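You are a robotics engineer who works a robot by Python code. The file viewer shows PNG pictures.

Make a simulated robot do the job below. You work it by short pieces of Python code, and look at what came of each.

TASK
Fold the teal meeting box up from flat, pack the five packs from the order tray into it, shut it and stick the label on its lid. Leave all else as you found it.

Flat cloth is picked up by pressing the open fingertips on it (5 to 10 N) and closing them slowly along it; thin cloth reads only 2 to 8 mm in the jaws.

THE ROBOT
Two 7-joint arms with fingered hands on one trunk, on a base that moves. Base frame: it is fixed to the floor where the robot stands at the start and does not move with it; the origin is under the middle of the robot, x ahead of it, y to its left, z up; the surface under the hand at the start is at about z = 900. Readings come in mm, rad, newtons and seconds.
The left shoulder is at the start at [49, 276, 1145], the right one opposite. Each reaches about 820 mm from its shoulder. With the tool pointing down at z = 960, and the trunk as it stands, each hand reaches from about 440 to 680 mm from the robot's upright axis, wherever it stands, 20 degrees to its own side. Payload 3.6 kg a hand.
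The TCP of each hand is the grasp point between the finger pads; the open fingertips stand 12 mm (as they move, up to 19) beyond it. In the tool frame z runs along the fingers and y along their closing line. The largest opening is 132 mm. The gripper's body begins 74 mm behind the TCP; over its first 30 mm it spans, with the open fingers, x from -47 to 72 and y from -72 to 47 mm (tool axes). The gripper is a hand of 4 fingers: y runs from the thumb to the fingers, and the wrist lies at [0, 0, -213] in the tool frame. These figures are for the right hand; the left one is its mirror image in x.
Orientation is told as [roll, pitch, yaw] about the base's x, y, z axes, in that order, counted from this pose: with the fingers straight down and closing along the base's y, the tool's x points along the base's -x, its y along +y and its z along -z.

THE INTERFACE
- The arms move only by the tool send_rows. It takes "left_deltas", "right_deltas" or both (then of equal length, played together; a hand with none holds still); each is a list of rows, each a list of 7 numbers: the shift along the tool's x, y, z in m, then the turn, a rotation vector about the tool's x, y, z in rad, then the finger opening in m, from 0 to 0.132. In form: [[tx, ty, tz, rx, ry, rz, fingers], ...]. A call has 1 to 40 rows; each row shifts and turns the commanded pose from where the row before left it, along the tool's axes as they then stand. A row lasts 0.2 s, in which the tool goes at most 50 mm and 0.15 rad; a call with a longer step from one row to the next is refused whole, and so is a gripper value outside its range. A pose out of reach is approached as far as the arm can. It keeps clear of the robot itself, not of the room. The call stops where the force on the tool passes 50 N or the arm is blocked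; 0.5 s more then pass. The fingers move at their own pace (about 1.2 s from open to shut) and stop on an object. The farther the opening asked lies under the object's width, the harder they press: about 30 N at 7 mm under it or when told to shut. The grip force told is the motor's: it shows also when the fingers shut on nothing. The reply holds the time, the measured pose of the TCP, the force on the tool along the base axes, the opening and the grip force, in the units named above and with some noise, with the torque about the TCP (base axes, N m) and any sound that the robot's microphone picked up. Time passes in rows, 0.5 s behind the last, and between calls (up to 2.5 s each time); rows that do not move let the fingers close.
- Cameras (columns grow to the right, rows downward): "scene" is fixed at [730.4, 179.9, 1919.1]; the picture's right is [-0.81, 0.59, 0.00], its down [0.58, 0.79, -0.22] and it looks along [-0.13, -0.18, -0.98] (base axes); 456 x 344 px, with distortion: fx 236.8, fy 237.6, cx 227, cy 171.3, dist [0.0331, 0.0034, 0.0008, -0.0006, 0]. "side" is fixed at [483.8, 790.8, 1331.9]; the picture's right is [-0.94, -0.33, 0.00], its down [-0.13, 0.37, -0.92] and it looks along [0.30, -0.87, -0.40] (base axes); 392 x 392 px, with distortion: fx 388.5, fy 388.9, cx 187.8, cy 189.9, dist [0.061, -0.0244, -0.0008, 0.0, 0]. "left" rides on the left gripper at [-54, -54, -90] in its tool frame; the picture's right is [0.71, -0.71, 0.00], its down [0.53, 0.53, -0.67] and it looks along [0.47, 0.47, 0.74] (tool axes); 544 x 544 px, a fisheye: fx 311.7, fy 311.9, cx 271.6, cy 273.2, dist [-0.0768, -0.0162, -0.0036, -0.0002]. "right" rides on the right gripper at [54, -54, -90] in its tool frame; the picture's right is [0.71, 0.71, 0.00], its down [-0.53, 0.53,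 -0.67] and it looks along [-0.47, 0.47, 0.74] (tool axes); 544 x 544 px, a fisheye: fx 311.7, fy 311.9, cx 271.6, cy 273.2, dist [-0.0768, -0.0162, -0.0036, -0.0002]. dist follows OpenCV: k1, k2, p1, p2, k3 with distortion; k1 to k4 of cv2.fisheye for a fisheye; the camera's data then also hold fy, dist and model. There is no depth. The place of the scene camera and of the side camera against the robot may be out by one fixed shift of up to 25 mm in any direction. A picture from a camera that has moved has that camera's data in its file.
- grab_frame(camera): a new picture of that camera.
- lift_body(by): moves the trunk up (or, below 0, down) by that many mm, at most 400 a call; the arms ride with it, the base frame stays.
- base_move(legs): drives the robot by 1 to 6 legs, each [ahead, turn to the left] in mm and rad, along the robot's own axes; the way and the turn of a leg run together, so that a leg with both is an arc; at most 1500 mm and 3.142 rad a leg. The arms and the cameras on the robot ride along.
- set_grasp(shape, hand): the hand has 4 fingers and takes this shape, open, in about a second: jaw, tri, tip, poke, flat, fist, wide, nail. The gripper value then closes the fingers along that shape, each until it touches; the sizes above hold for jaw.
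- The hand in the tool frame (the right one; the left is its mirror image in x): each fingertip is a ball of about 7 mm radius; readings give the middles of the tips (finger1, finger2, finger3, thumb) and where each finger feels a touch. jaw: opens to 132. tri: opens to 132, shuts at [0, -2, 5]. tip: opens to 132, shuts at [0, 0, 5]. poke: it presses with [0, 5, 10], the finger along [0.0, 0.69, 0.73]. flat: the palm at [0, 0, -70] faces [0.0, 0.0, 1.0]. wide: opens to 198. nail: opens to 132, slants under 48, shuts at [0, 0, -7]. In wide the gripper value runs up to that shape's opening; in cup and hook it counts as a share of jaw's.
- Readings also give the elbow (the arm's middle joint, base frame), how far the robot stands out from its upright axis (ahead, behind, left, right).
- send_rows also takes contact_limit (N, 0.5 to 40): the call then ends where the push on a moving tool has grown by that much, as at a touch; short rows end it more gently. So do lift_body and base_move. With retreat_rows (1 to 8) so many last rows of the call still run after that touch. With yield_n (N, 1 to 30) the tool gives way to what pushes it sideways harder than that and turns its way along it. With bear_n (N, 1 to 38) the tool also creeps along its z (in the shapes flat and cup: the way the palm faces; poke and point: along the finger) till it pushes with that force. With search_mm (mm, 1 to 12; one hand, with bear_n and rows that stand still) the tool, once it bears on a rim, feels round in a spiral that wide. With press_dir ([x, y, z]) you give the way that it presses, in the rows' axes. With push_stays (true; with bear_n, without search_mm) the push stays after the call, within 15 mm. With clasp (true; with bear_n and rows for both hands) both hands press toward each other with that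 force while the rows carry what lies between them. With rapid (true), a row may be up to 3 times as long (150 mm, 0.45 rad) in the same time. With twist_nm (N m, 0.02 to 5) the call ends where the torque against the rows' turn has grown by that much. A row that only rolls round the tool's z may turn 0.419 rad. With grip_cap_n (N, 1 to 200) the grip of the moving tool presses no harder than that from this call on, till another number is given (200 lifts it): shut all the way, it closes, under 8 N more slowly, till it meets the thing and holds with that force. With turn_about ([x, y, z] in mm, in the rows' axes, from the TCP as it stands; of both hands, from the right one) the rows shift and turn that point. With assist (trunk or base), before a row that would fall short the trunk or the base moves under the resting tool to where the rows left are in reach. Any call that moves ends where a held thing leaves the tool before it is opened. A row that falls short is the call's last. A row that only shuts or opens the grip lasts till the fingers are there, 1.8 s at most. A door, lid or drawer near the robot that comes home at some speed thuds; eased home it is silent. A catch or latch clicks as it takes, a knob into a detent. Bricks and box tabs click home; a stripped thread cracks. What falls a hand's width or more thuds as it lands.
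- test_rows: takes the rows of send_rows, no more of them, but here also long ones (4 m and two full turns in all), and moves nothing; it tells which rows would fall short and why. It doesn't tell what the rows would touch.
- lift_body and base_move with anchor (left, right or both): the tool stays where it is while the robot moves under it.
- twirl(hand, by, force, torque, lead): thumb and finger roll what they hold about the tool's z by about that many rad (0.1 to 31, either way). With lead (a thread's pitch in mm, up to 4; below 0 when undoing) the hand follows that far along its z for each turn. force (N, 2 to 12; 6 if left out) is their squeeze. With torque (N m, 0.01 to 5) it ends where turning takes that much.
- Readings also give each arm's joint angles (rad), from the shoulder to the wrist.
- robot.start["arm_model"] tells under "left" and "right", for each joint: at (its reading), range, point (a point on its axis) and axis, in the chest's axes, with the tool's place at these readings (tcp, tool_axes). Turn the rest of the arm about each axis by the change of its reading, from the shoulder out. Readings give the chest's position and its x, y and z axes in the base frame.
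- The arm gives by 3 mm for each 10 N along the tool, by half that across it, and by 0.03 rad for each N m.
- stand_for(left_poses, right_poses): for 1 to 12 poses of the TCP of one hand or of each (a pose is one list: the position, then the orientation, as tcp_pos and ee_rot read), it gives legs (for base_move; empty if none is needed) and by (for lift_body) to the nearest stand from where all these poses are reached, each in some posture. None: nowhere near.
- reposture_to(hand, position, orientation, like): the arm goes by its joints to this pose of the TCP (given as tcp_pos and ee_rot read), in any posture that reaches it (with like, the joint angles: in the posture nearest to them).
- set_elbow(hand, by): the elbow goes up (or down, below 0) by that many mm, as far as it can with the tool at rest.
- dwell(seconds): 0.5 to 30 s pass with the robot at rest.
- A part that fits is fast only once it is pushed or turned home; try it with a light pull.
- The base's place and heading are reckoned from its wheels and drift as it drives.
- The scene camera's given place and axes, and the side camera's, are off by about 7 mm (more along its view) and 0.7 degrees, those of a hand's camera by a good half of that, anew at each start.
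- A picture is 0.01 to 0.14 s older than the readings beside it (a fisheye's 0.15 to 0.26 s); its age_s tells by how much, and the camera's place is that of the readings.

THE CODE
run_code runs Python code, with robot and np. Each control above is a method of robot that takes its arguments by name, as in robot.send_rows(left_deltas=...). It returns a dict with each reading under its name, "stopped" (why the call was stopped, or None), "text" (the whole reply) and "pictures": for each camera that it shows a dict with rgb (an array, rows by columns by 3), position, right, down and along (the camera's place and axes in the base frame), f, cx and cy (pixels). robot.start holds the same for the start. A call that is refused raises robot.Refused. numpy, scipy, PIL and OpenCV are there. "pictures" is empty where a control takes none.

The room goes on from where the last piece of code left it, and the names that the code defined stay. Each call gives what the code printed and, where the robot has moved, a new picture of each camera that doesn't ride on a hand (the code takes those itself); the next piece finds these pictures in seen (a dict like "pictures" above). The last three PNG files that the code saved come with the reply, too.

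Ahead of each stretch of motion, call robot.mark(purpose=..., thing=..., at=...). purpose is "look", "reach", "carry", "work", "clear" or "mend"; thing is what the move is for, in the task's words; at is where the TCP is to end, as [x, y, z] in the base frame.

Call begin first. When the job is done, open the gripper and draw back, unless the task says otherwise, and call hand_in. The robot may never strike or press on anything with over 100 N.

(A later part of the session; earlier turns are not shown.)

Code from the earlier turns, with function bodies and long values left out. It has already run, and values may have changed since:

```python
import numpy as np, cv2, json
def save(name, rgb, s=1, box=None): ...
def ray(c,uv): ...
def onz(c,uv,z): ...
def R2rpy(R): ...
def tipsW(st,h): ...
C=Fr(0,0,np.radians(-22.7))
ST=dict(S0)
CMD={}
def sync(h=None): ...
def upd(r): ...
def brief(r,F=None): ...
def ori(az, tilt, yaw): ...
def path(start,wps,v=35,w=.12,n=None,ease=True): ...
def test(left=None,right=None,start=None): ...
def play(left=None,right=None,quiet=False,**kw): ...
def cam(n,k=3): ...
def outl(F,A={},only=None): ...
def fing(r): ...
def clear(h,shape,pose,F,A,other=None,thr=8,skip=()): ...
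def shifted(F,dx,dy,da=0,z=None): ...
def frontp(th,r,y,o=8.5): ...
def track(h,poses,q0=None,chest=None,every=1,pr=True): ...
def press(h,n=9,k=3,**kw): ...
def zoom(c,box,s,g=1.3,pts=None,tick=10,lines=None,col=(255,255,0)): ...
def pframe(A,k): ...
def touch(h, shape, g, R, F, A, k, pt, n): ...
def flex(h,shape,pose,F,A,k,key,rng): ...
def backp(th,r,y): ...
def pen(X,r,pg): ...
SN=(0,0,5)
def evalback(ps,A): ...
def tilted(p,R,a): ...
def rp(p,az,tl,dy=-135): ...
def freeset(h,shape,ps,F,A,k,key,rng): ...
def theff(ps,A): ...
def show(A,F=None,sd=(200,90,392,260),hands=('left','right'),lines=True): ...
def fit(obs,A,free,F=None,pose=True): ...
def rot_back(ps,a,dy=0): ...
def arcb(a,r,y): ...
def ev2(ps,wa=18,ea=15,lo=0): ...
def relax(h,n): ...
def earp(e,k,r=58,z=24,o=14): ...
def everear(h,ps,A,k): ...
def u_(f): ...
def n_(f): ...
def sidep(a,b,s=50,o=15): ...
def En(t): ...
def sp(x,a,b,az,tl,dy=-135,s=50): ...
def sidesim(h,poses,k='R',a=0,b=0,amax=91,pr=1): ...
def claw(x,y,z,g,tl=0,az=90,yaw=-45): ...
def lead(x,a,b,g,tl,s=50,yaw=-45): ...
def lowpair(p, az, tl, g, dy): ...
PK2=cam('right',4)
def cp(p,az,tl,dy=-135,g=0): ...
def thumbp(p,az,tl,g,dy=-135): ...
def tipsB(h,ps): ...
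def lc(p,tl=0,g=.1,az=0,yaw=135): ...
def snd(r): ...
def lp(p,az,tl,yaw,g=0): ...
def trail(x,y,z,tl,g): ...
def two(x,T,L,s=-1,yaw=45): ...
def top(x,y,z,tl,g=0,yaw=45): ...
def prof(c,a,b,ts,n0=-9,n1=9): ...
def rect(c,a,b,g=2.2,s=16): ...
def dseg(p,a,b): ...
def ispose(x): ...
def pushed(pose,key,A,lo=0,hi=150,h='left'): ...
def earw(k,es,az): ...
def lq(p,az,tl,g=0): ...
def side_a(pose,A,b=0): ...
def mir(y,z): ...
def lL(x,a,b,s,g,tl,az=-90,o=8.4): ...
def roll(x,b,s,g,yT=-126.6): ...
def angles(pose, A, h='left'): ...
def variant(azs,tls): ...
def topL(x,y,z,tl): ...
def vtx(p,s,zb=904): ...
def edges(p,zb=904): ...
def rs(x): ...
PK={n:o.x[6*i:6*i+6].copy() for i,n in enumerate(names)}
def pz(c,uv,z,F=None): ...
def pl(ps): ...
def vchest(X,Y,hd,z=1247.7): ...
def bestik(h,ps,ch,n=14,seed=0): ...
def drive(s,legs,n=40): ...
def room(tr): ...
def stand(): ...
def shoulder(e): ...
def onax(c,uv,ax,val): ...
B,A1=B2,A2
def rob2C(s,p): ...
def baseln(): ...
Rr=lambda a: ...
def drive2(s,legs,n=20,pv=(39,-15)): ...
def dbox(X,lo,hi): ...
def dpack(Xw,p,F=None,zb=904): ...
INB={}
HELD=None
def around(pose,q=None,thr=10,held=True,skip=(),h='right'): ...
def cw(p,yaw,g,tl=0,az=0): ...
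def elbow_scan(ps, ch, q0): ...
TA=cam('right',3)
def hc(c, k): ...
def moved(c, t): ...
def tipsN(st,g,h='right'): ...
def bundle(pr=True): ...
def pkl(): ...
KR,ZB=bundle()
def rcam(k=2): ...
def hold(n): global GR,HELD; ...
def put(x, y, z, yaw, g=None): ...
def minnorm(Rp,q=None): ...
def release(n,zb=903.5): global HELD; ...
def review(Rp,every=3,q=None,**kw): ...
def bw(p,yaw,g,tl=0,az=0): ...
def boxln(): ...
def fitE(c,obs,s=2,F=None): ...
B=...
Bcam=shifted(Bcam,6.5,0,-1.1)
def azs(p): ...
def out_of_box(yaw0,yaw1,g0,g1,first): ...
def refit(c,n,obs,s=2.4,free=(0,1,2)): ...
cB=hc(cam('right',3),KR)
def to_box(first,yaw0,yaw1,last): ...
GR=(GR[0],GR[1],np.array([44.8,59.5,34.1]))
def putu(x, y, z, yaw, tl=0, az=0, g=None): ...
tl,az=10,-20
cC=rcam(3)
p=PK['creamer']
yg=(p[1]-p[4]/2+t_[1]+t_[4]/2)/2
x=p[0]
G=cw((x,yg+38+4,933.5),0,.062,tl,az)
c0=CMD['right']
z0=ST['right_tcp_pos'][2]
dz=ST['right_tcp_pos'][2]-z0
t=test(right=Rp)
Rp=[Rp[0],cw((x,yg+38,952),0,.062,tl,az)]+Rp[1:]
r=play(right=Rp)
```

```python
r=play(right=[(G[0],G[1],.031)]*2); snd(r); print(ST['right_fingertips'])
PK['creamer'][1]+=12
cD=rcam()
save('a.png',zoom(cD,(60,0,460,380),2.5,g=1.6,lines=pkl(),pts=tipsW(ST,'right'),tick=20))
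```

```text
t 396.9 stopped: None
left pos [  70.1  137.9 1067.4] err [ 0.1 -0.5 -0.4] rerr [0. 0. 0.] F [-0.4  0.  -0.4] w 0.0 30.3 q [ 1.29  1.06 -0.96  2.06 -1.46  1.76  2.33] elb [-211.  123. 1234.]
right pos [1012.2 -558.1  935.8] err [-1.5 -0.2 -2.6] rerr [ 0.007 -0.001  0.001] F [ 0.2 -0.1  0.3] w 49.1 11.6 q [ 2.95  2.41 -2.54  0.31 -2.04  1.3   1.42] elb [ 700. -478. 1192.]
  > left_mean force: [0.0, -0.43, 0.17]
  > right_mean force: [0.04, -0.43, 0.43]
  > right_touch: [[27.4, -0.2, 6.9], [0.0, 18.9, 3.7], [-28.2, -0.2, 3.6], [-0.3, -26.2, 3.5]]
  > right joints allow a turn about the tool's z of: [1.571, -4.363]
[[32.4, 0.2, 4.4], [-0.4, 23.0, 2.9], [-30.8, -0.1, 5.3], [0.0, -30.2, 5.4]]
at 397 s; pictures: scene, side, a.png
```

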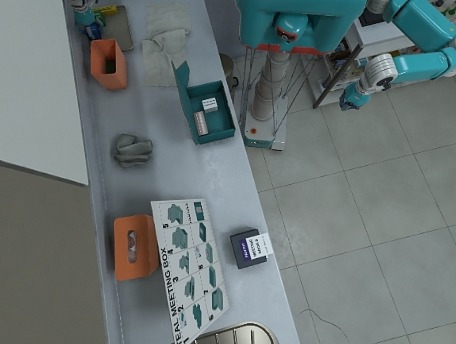

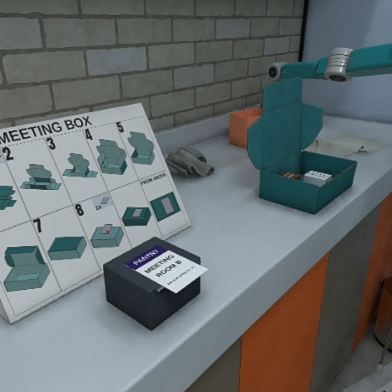

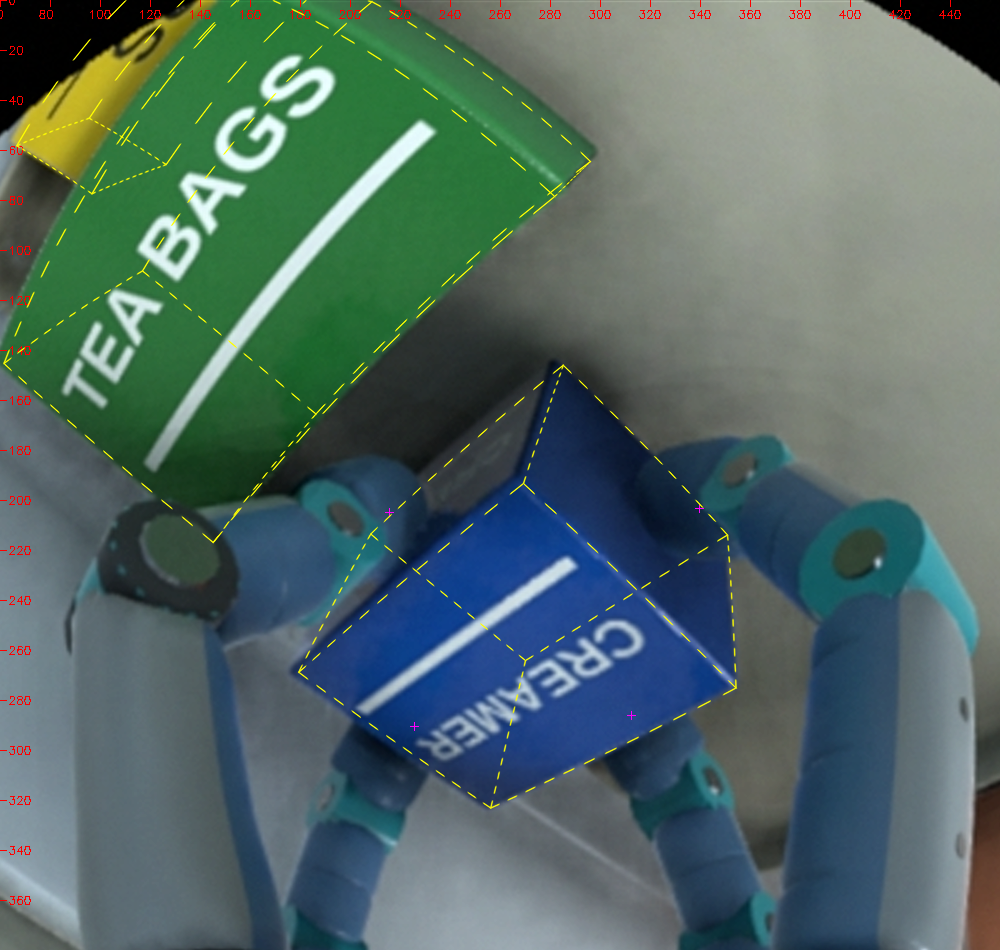

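```python
PK['creamer'][:2]+=[0,-.3]; PK['creamer'][3:5]=[54,44]
hold('creamer'); g=CMD['right'][2]
def hand_at(x,y,z,yaw,tl=0,az=0,g=None):
    # snout over (x,y) of the box; the held pack's lowest corner at height z
    R_=B.R@ori(az,tl,yaw); s_=R_@np.array(SN,float); low=(HELD@R_.T)[:,2].min()
    return (B.w([x,y,z])-[s_[0],s_[1],low],R_,CMD['right'][2] if g is None else g)
Rw=to_box([cw((1010,-556,982),0,g,tl,az),cw((945,-495,1078),22,g,6,az)],0,181.5,[hand_at(-12,10,150,180,3.4,90)])
Rp=path(CMD['right'],Rw,v=45,w=.14); review(Rp,5); t=test(right=Rp)
if 'every row' in t['text']:
    robot.mark(purpose='carry',thing='creamer pack',at=[float(x) for x in hand_at(-11,-9,2,180,3.4,90)[0]])
    r=play(right=Rp); snd(r); print(ST['chest position'])
    save('a.png',zoom(rcam(2),(0,0,544,480),2,g=1.5,lines=boxln(),tick=20))
    Rp=path(CMD['right'],[hand_at(-11,13,60,180,3.4,90),hand_at(-11,13,3,180,3.4,90)],v=28)
    for i,(q,e,pts) in enumerate(minnorm(Rp)): print(i,q.round(1),C.l(pts[3]).round(),around(Rp[i],q,thr=12))
```

```text
0 [1013. -557.  961.] [ 2.8  2.4 -2.5  0.5 -2.   1.4  1.5] m 0.08 j3 e0 sw 596 elb [ 693. -498. 1194.] 
5 [ 917. -458. 1097.] [ 1.7  2.4 -1.8  1.4 -1.5  1.6  1.6] m 0.16 j2 e0 sw 496 elb [ 641. -574. 1289.] 
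10 [ 806. -300. 1135.] [ 1.4  2.3 -1.4  1.9 -1.2  1.6  1.5] m 0.27 j2 e0 sw 404 elb [ 652. -545. 1333.] 
15 [ 684. -222. 1165.] [ 1.4  2.2 -1.1  2.2 -1.1  1.6  1.3] m 0.33 j4 e0 sw 329 elb [ 673. -509. 1342.] 
20 [ 578. -149. 1165.] [ 1.4  1.8 -0.9  2.3 -1.1  1.7  1.1] m 0.21 j4 e0 sw 300 elb [ 719. -396. 1325.] 
25 [ 559.  -22. 1087.] [ 1.4  1.3 -1.1  2.1 -1.4  1.6  0.7] m 0.44 j4 e0 sw 357 elb [ 721. -274. 1283.] 
TEST 26 every row is in reach
right fingertips at the last pose, as now bent (base frame): [[537.0, -249.0, 1081.0], [499.0, -258.0, 1082.0], [478.0, -226.0, 1081.0], [518.0, -209.0, 1083.0]]
t 402.6 stopped: None
left pos [  70.1  138.3 1067.3] err [ 0.1 -0.2 -0.5] rerr [0. 0. 0.] F [-0.1  0.7 -0.5] w 0.0 29.7 q [ 1.29  1.06 -0.96  2.06 -1.46  1.76  2.33] elb [-211.  123. 1234.]
right pos [ 560.1  -24.1 1085. ] err [ 1.5 -2.1 -2.3] rerr [ 0.005 -0.001 -0.003] F [-0.4 -0.2 -0.2] w 48.8 12.3 q [ 1.8   1.4  -1.63  2.09 -1.3   1.34  0.62] elb [ 705. -283. 1343.]
  > right_touch: [[27.2, 0.4, 5.9], [-0.1, 18.6, 3.8], [-28.1, -0.6, 3.7], [-0.1, -26.0, 3.8]]
  > right joints allow a turn about the tool's z of: [2.443, -3.665]
[21.2, -335.0, 1208.3]
0 [ 1.8  1.4 -1.6  2.1 -1.3  1.3  0.6] [ 705. -279. 1339.] {}
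1 [ 1.7  1.4 -1.7  2.1 -1.4  1.3  0.6] [ 707. -273. 1330.] {}
2 [ 1.7  1.3 -1.7  2.1 -1.4  1.2  0.7] [ 708. -266. 1320.] {}
3 [ 1.6  1.3 -1.7  2.1 -1.5  1.2  0.7] [ 709. -260. 1310.] {}
4 [ 1.6  1.3 -1.7  2.1 -1.5  1.1  0.7] [ 710. -253. 1299.] {}
5 [ 1.5  1.3 -1.8  2.1 -1.6  1.1  0.7] [ 710. -246. 1287.] {'floor': (10, 'pack'), 'tuck': (10, 'arm'), 'top': (11, 'pack'), 'in_sugar': (6, 'tip1')}
6 [ 1.5  1.3 -1.8  2.1 -1.6  1.1  0.7] [ 709. -243. 1282.] {'floor': (2, 'pack'), 'tuck': (7, 'arm'), 'top': (2, 'pack'), 'in_sugar': (5, 'tip1')}
at 403 s; pictures: scene, side, a.png
```

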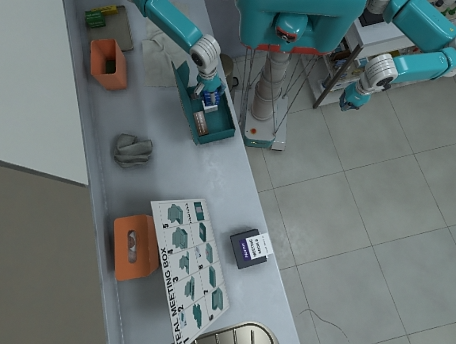

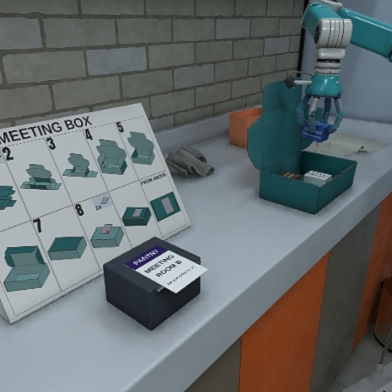

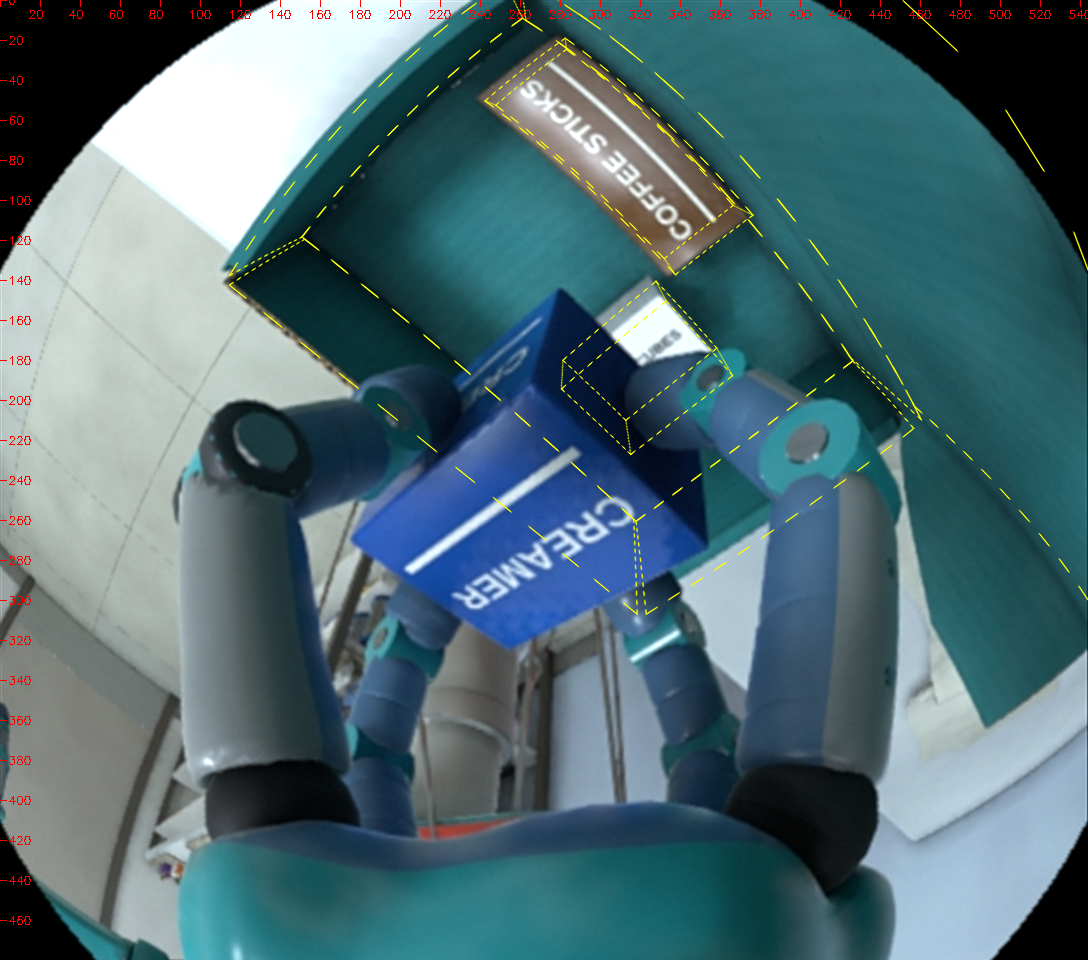

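```python
sync('right'); CMD['right']=(CMD['right'][0]-C.R@[.7,-.4,0],CMD['right'][1],g)
B=shifted(B,0,2.5,0)
Rp=path(CMD['right'],[hand_at(-11,14,70,180,3.4,90),hand_at(-11,13,12,180,3.4,90)],v=28,ease=True)+[hand_at(-11,y,z,180,3.4,90) for y,z in((11,5),(5,3.5),(-2,3),(-7,2.5),(-9,2))]
r=play(right=Rp); snd(r); print(around(CMD['right'],np.array(ST['right_joint angles']),thr=15))
release('creamer'); INB['sugar'][1]=-62
save('a.png',zoom(rcam(2),(0,0,544,480),2,g=1.5,lines=boxln(),tick=20))
s_=cam('scene',4); save('b.png',zoom(s_,(170,50,250,150),8,g=1.5))
```

```text
t 405.5 stopped: None
left pos [  69.3  136.4 1067. ] err [-0.7 -2.  -0.8] rerr [0. 0. 0.] F [ 0.   0.2 -0.1] w 0.0 30.0 q [ 1.29  1.06 -0.96  2.07 -1.47  1.75  2.33] elb [-210.  121. 1232.]
right pos [559.9 -36.6 944.9] err [-0.1  1.9  5.6] rerr [ 0.001 -0.003  0.006] F [0.7 2.8 8.8] w 49.0 11.8 q [ 1.54  1.3  -1.78  2.13 -1.64  1.06  0.75] elb [ 716. -253. 1288.]
  > right_touch: [[27.8, -0.4, 4.8], [0.0, 25.6, 2.8], [-27.8, -0.4, 3.7], [-0.2, -27.4, 3.8]]
  > right joints allow a turn about the tool's z of: [2.269, -3.665]
{'floor': (1, 'pack'), 'tuck': (13, 'arm'), 'top': (1, 'pack'), 'in_coffee': (13, 'tip0'), 'in_sugar': (-12, 'tip1')}
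creamer [ -8.2  -3.7 180.   54.   44.   38.2   1.5] bottom 12.2
at 405 s; pictures: scene, side, a.png, b.png
```

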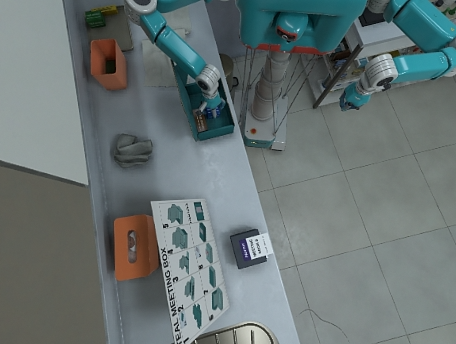

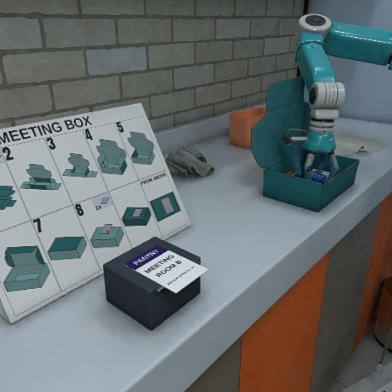

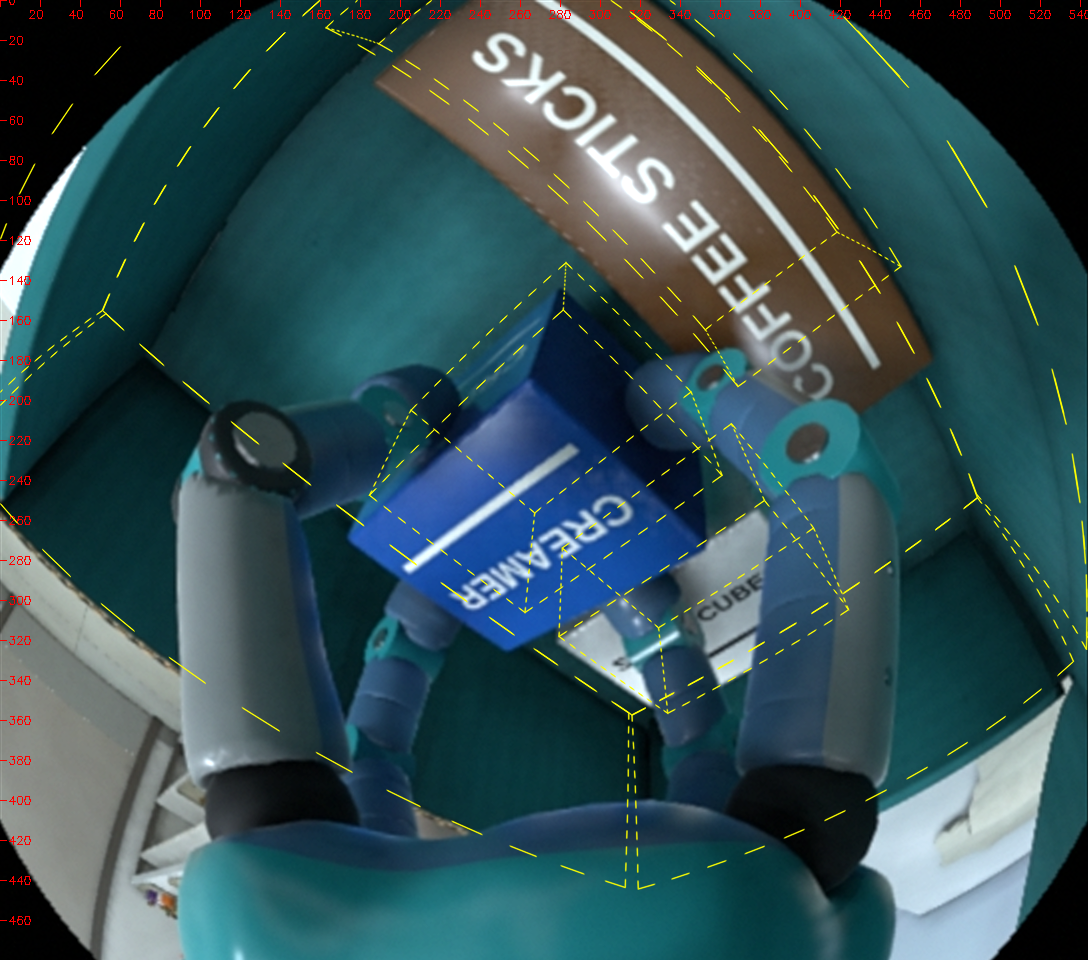

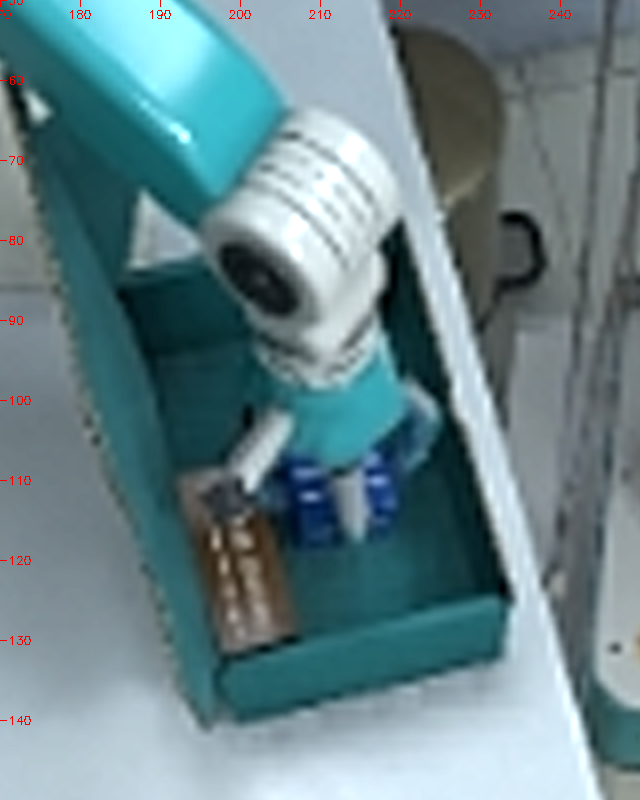

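```python
print(B.R.T@np.array(ST['right_wrist_torque']),B.R.T@np.array(ST['right_contact_force']),ST['right_fingertips'])
print(B.l(tipsW(ST,'right')).round(1))
cE=rcam(4)
save('a.png',zoom(cE,(230,200,450,400),5,g=1.6,tick=20))
save('b.png',zoom(cam('side',5),(255,130,365,220),9,g=1.6,lines=outl(Bcam,A1,only=('floor','outL','outR'))))
```

```text
[-0.249 -0.022  0.06 ] [0.751 2.76  8.8  ] [[31.5, -0.2, 5.3], [-0.2, 21.8, 3.3], [-30.8, -0.1, 5.3], [0.0, -30.2, 5.4]]
[[ 20.5  -6.7  37.7]
 [-11.1 -29.   38.3]
 [-41.8  -7.2  37.5]
 [-11.2  23.1  39.3]]
at 405 s; pictures: a.png, b.png
```

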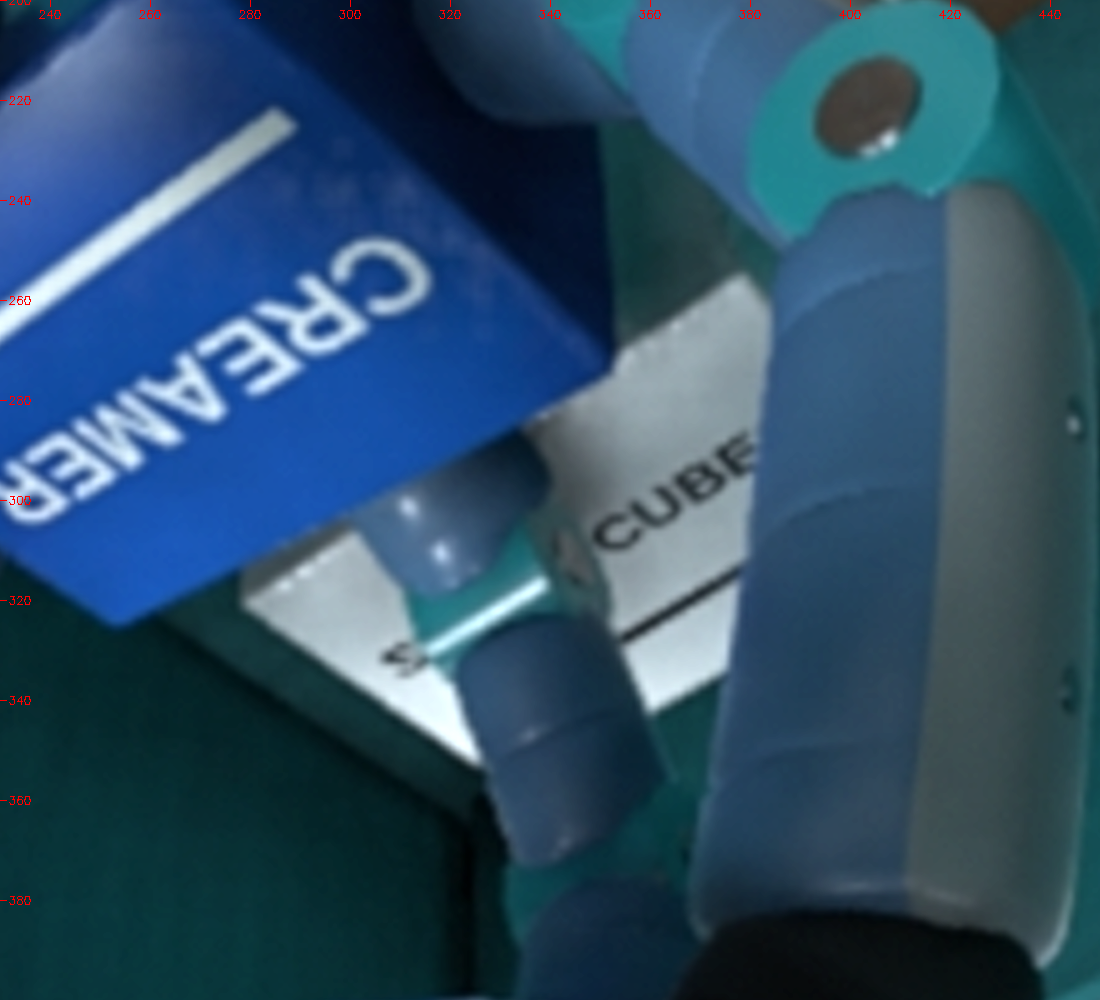

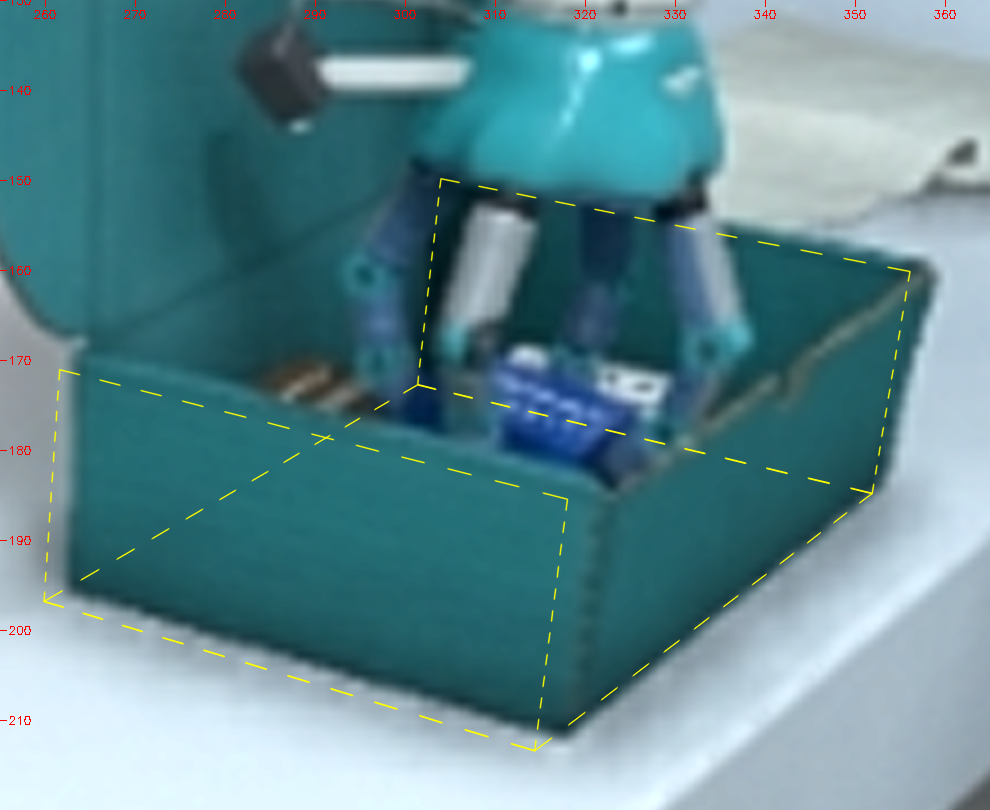

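```python
B=fitE(cE,[('fl',140,362),('fl',215,240),('fl',330,100),('ff',140,362),('ff',200,410),('ff',560,665),('ff',650,725),('fr',650,725),('fr',900,572),('fr',970,532),('fb',970,532)])
print(C.l(B.o),np.degrees(B.a-C.a))
print('sugar top corners',B.l(onz(cE,[(230+243/5,200+595/5),(230+745/5,200+272/5),(230+650/5,200+715/5),(230+725/5,200+675/5)],937.6)).round(1))
print('coffee top corners',B.l(onz(cE,[(375/2,84/2),(932/2,357/2),(865/2,410/2),(560/2,240/2)],936.6)).round(1))
print(B.l(tipsW(ST,'right')).round(1))
```

```text
shift [ -4.  -18.2   0.1] res [-2.3  0.6  2.5 -0.8 -0.1  3.2  3.3 -0.4 -2.4  0.7 -2.5]
[567.176 -47.164 902.   ] 1.5621706064946326
sugar top corners [[-35.  -21.7  35.6]
 [ 23.  -22.4  35.6]
 [-16.3 -66.6  35.6]
 [ -6.5 -66.9  35.6]]
coffee top corners [[ 31.7  90.   34.6]
 [ 74.9 -18.1  34.6]
 [ 54.7 -18.6  34.6]
 [ 30.5  45.   34.6]]
[[ 24.5  11.4  37.7]
 [ -7.1 -10.8  38.3]
 [-37.8  11.1  37.5]
 [ -7.1  41.3  39.3]]
at 405 s; pictures: none, as the robot has not moved
```

```python
HELD=np.array([GR[0]+GR[1]@[x*GR[2][0]/2,y*GR[2][1]/2,t*GR[2][2]] for x in(-1,0,1) for y in(-1,0,1) for t in(0,1)]); del INB['creamer']
INB['sugar'][:2]=[-6,-44.3]; INB['coffee'][:2]=[53,36]
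relax('right',7); CMD['right']=(CMD['right'][0]+B.R@[0,-.7,0],CMD['right'][1],g)
ha=lambda x,y,z:hand_at(x,y,z,180,3.4,90)
print(B.l(CMD['right'][0]),B.l(ha(-8,11,17)[0]))
Rp=[ha(-8,13,12),ha(-8,12,18)]+path(ha(-8,12,18),[ha(-8,-32,18)],v=11)
Rq=path(Rp[-1],[ha(-12,-10,18),ha(-14,-4,10),ha(-14,-4,2.5)],v=12)
robot.mark(purpose='mend',thing='creamer pack (nudge the sugar cubes aside and set it down)',at=[float(x) for x in Rq[-1][0]])
r=play(right=Rp+Rq); snd(r)
INB['sugar'][1]=-73
cE=rcam(2)
save('a.png',zoom(cE,(0,0,544,480),2,g=1.5,lines=boxln(),tick=20))
print(B.l(tipsW(ST,'right')).round(1),around(CMD['right'],np.array(ST['right_joint angles']),thr=15))
```

```text
[-7.002 10.089 39.12 ] [-8.    10.703 52.269]
t 408.6 stopped: None
left pos [  69.6  136.2 1067.2] err [-0.4 -2.2 -0.6] rerr [0. 0. 0.] F [ 0.2 -0.3 -0.4] w 0.0 29.9 q [ 1.29  1.06 -0.96  2.07 -1.46  1.76  2.33] elb [-211.  121. 1231.]
right pos [553.1 -52.2 940.1] err [-0.2 -0.4  0.3] rerr [ 0.001  0.006 -0.004] F [ 0.1  0.5 -0.8] w 48.9 11.6 q [ 1.54  1.33 -1.81  2.19 -1.67  1.04  0.8 ] elb [ 717. -259. 1288.]
  > right_touch: [[27.5, 0.1, 4.9], [0.7, 19.2, 3.8], [-28.1, 0.4, 4.2], [0.1, -25.5, 4.2]]
  > right joints allow a turn about the tool's z of: [2.094, -3.665]
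[[ 17.2  -4.3  32.6]
 [-14.1 -27.6  33.8]
 [-45.   -4.1  33. ]
 [-14.4  25.9  36.2]] {'floor': (1, 'pack'), 'front': (14, 'f2'), 'tuck': (9, 'arm'), 'top': (2, 'pack')}
at 409 s; pictures: scene, side, a.png
```

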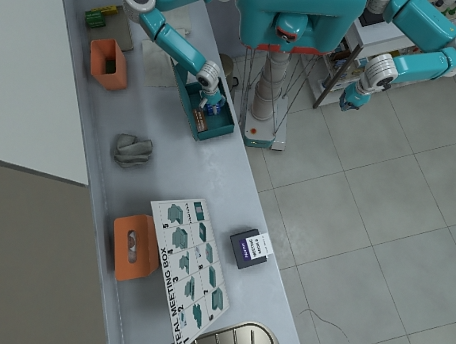

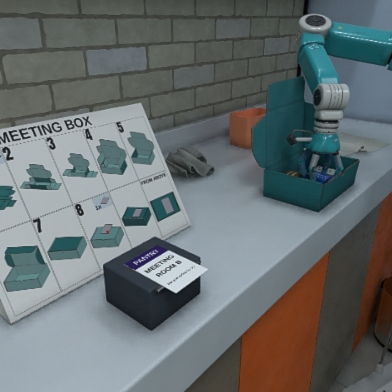

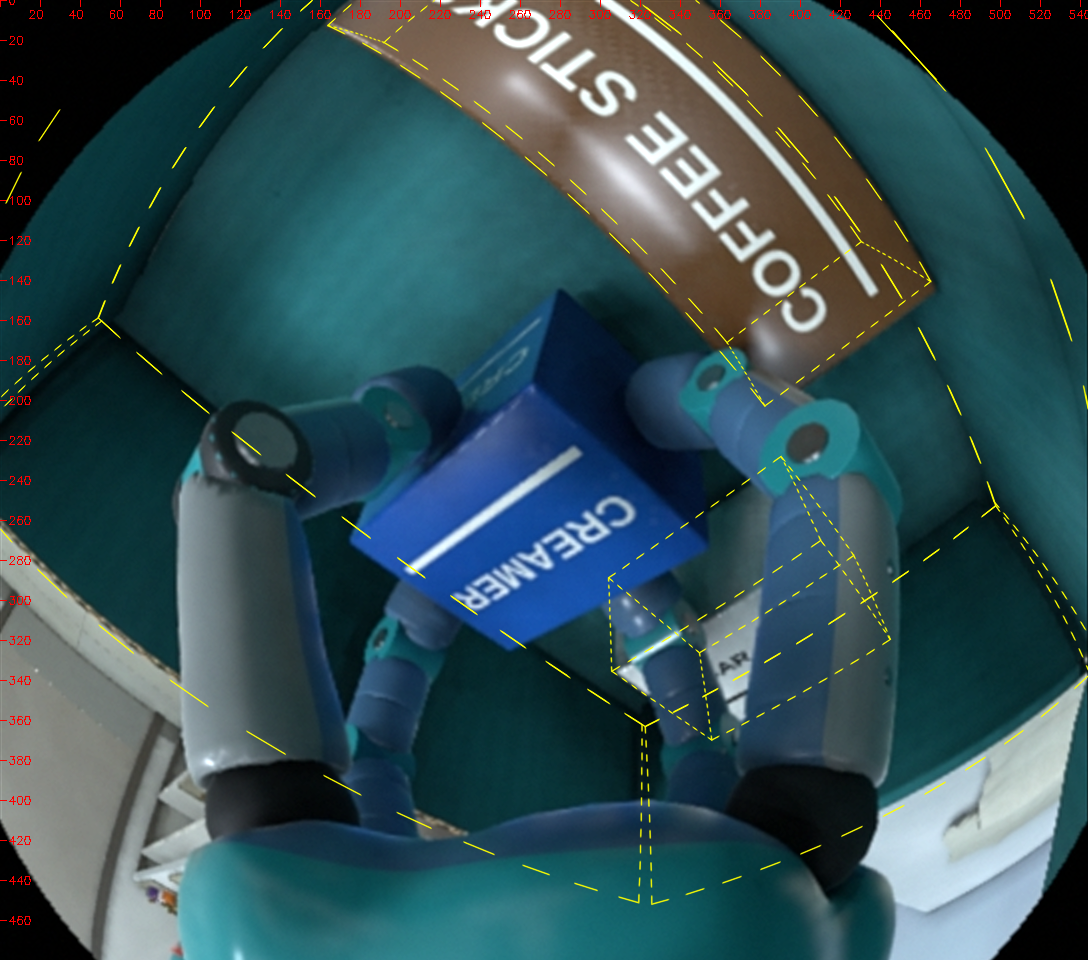

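```python
release('creamer')
p=PK['tea']; print(p,PK['yellow']); tl,az=13,-55; yw=p[2]+135
p0,R0,g0=CMD['right']; p0=p0-[0,0,1]
Rw=out_of_box(180,yw,.06,.084,[(p0+[0,0,45],R0,.058),bw((-14,-20,135),177,.06)])+[cw((925,-515,1055),yw+3,.086,9,az),cw((p[0]-2,p[1],984),yw,.086,tl,az)]
Rp=[(p0,R0,.058)]+path((p0,R0,.058),Rw,v=45,w=.14); review(Rp,4); test(right=Rp)
G=cw((p[0],p[1],934),yw,.082,tl,az); print(around(G,thr=12)); print(C.l(tipsN({'right_tcp_pos':G[0],'right_ee_rot':R2rpy(G[1])},82)).round(1))
test(right=Rp+path(Rp[-1],[G],v=20))
```

```text
creamer [-11.6  -1.  179.4  54.   44.   38.2   1.5] bottom 7.4
[ 993.192 -629.279   -1.175   66.714   46.859   39.845] [ 948.059 -675.8      0.292  113.906   26.192   21.641]
0 [553. -52. 939.] [ 1.5  1.3 -1.8  2.2 -1.7  1.1  0.8] m 0.33 j4 e0 sw 328 elb [ 717. -262. 1285.] {'front': (4, 'f2'), 'tuck': (7, 'arm'), 'in_coffee': (2, 'tip0'), 'in_sugar': (3, 'f1'), 'in_creamer': (0, 'tip0')}
1 [553. -52. 961.] [ 1.5  1.4 -1.7  2.2 -1.6  1.1  0.8] m 0.31 j4 e0 sw 324 elb [ 718. -271. 1293.] {'in_creamer': (9, 'tip0')}
4 [ 554.  -74. 1090.] [ 1.7  1.5 -1.6  2.2 -1.3  1.4  0.8] m 0.29 j4 e0 sw 318 elb [ 714. -313. 1339.] 
8 [ 622. -188. 1155.] [ 1.8  2.  -1.4  2.3 -1.1  1.7  0.7] m 0.19 j4 e0 sw 293 elb [ 700. -464. 1330.] 
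9 [ 657. -212. 1152.] [ 1.7  2.1 -1.4  2.3 -1.1  1.7  0.5] m 0.24 j4 e0 sw 305 elb [ 686. -498. 1325.] {'tuck': (7, 'f3')}
12 [ 774. -261. 1125.] [ 1.5  2.2 -1.4  2.  -1.2  1.6  0.2] m 0.33 j2 e0 sw 379 elb [ 664. -529. 1331.] 
16 [ 871. -401. 1089.] [ 1.2  2.4 -1.6  1.6 -1.2  1.4 -0.2] m 0.19 j2 e0 sw 451 elb [ 631. -556. 1352.] 
20 [ 945. -553. 1042.] [ 1.1  2.3 -1.9  1.2 -1.   1.1 -0.6] m 0.28 j2 e0 sw 524 elb [ 650. -536. 1348.] 
23 [ 991. -628.  989.] [ 0.8  1.9 -2.5  0.7  0.1  1.  -1.2] m 0.06 j3 e0 sw 584 elb [ 713. -469. 1280.] {'wall': (5, 'cam')}
TEST 24 every row is in reach
right fingertips at the last pose, as now bent (base frame): [[679.0, -993.0, 989.0], [647.0, -972.0, 985.0], [657.0, -936.0, 976.0], [696.0, -954.0, 982.0]]
{'wall': (3, 'cam'), 'yellow': (3, 'tip1'), 'tea': (2, 'f1')}
[[1025.7 -662.9  944.7]
 [ 958.5 -662.4  935.7]
 [ 960.7 -595.6  923.3]
 [1027.9 -596.2  932.3]]
TEST 28 every row is in reach
right fingertips at the last pose, as now bent (base frame): [[681.0, -993.0, 939.0], [648.0, -973.0, 935.0], [659.0, -937.0, 926.0], [698.0, -954.0, 932.0]]
at 409 s; pictures: scene, side
```

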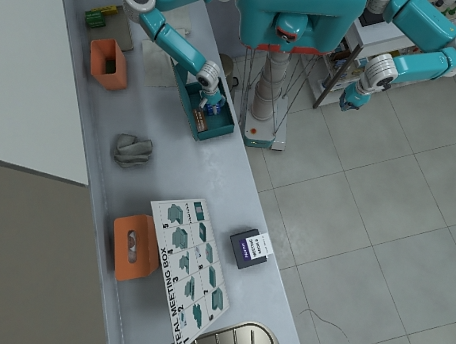

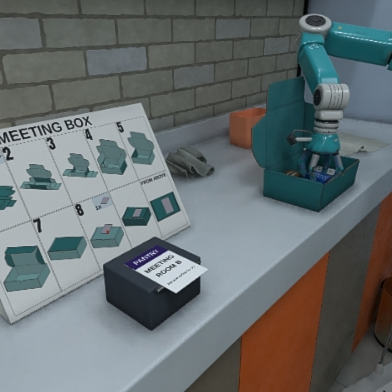

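```python
def yline(*obs):
    A=[];b=[]
    for c_,uv in obs:
        for v in ray(c_,np.array(uv)/2.4)@C.R:
            o=C.l(c_['position']); n=np.array([v[2],-v[0]]); n/=np.linalg.norm(n); A.append(n); b.append(n@o[[0,2]])
    x=np.linalg.lstsq(np.array(A),np.array(b),rcond=None)[0]; return x.round(),(np.array(A)@x-b).round(1)
cA=hc(TA,KR)
print('edge',yline((cC,[(600,890),(400,772)]),(cB,[(130,500),(165,200)]),(cA,[(130,915),(40,810)]),(PK2,[(447*2.4,120*2.4),(447*2.4,50*2.4)])))
print('back',yline((cC,[(600,925),(400,803)]),(cB,[(66,450),(118,200)]),(cA,[(120,935),(30,830)])))
print('foot',C.l(onz(cC,np.array([(720,690),(560,560)])/2.4,900)).round(),C.l(onz(cB,np.array([(302,380),(345,150)])/2.4,900)).round())
```

```text
edge (array([1084.,  987.]), array([ 1.4,  1.7, -1.6,  0.4, -2.4,  1.4,  1.4, -2.3]))
back (array([1096.,  992.]), array([ 0.2, -1.9,  1.8, -1.3, -0.4,  1.6]))
foot [[1080. -476.  900.]
 [1081. -548.  900.]] [[1083. -483.  900.]
 [1092. -553.  900.]]
at 409 s; pictures: none, as the robot has not moved
```

```python
def out_of_box(yaw0,yaw1,g0,g1,first):
    f=lambda t:yaw0+(yaw1-yaw0)*t; gg=lambda t:g0+(g1-g0)*t
    return first+[cw((556,-100,1138),f(.2),gg(.1)),cw((630,-214,1152),f(.38),gg(.2)),cw((758,-260,1127),f(.56),gg(.5)),cw((848,-355,1095),f(.74),gg(.8))]
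def to_box(first,yaw0,yaw1,last):
    f=lambda t:yaw0+(yaw1-yaw0)*t; g=CMD['right'][2]
    return first+[cw((848,-355,1115),f(.3),g),cw((758,-262,1146),f(.5),g),cw((628,-216,1166),f(.7),g),cw((556,-120,1152),f(.9),g)]+last
Rw=out_of_box(180,yw,.058,.084,[(p0+[0,0,45],R0,.058),bw((-14,-15,135),177,.058)])+[cw((925,-515,1055),yw+3,.086,9,az),cw((p[0]-3,p[1]+2,984),yw,.086,tl,az)]
Rp=[(p0,R0,.058)]+path((p0,R0,.058),Rw,v=45,w=.14); review(Rp[3:],30); t=test(right=Rp)
if 'every row' in t['text']:
    robot.mark(purpose='clear',thing='creamer pack',at=[float(x) for x in p0+[0,0,45]])
    r=play(right=[(p0,R0,CMD['right'][2]),Rp[0]],quiet=True); print(r['stopped'],ST['right_grip_width'],ST['right_contact_force'])
    robot.mark(purpose='reach',thing='tea bags pack',at=[float(x) for x in Rw[-1][0]])
    r=play(right=Rp[1:]); snd(r); print(ST['chest position'])
    cF=rcam(3)
    save('a.png',zoom(cF,(0,0,544,440),2.4,g=1.5,lines=pkl(),pts=tipsN(ST,85.5),tick=20))
    s_=cam('scene',4); save('b.png',zoom(s_,(170,50,250,150),8,g=1.3))
```

```text
0 [ 554.  -64. 1047.] [ 1.7  1.4 -1.7  2.2 -1.4  1.3  0.7] m 0.30 j4 e0 sw 321 elb [ 712. -294. 1334.] 
20 [ 990. -626.  989.] [ 0.8  1.9 -2.5  0.7  0.   1.  -1.2] m 0.04 j3 e0 sw 583 elb [ 712. -470. 1283.] {'wall': (6, 'cam')}
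TEST 24 every row is in reach
right fingertips at the last pose, as now bent (base frame): [[679.0, -990.0, 989.0], [647.0, -970.0, 985.0], [657.0, -934.0, 976.0], [696.0, -951.0, 982.0]]
None 55.5 [-1.4, 0.8, 1.4]
t 415.2 stopped: None
left pos [  70.   138.2 1067.7] err [-0.  -0.2 -0.1] rerr [0. 0. 0.] F [ 0.5  0.8 -0.6] w 0.0 30.2 q [ 1.3   1.06 -0.96  2.06 -1.46  1.76  2.33] elb [-210.  122. 1228.]
right pos [ 987.8 -629.6  986. ] err [-1.8 -3.2 -2.9] rerr [-0.005  0.005 -0.003] F [ 0.4 -0.1 -0.4] w 85.1 0.1 q [ 2.33  2.33 -2.58  0.57 -1.58  1.3  -0.83] elb [ 682. -532. 1230.]
  > right joints allow a turn about the tool's z of: [3.84, -2.094]
[22.4, -334.2, 1205.6]
at 415 s; pictures: scene, side, a.png, b.png
```

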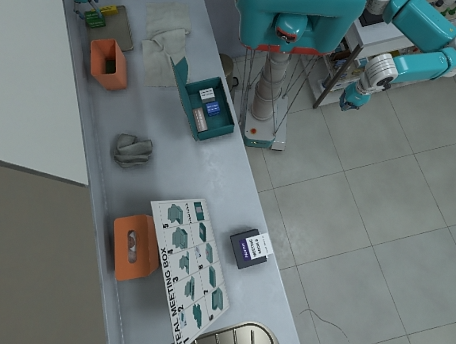

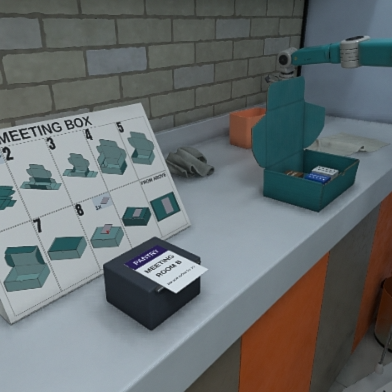

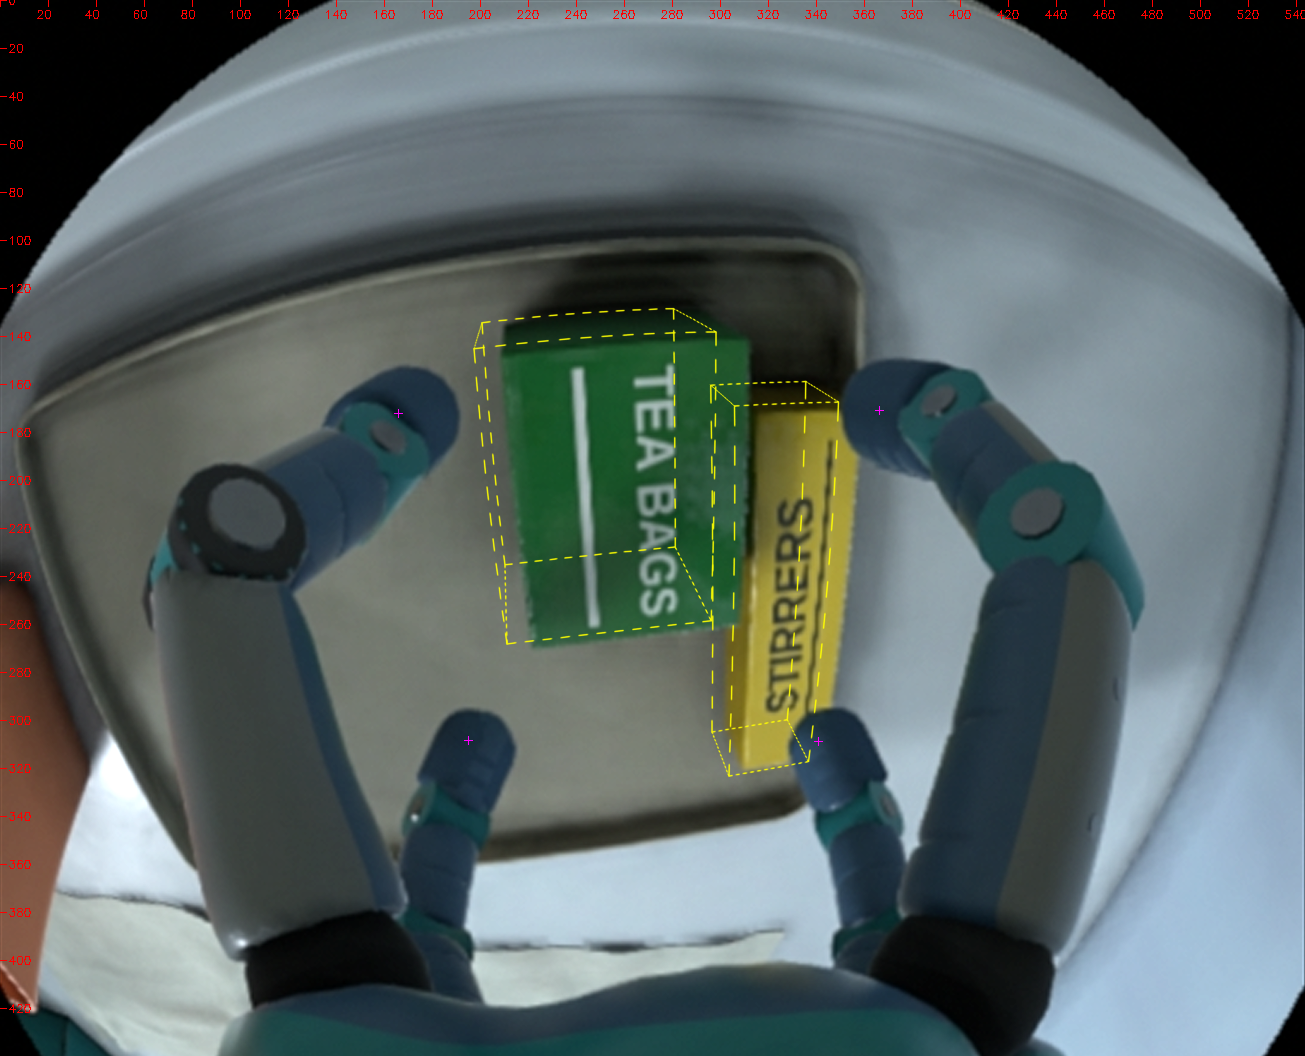

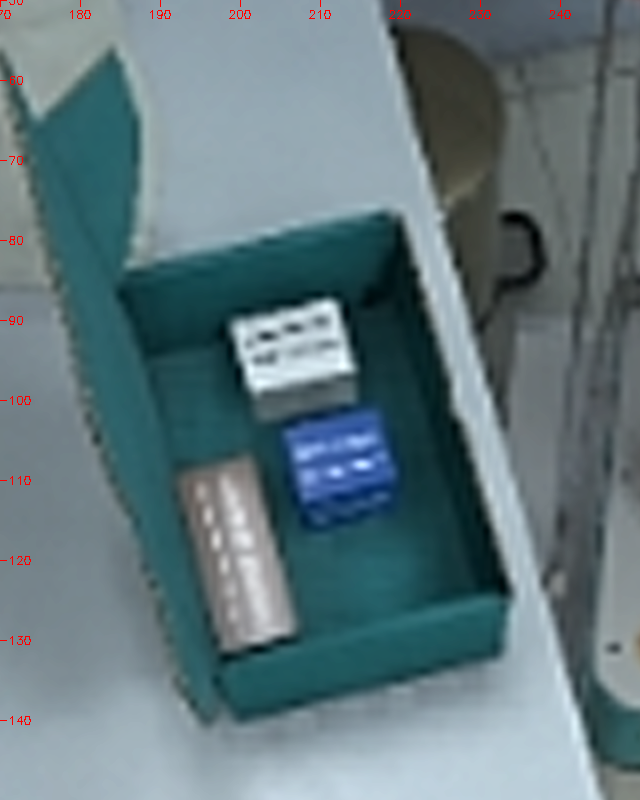

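```python
cG=rcam(3); print(np.abs(cG['rgb'].astype(float)-cF['rgb']).mean(),C.l(cG['position']).round(1),C.l(cF['position']).round(1),cG.get('age_s'))
save('a.png',zoom(cG,(160,90,400,350),4,g=1.5,tick=20))
```

```text
1.3893262957756631 [1049.9 -615.5 1086.8] [1049.9 -615.5 1086.8] 0.218
at 415 s; pictures: a.png
```

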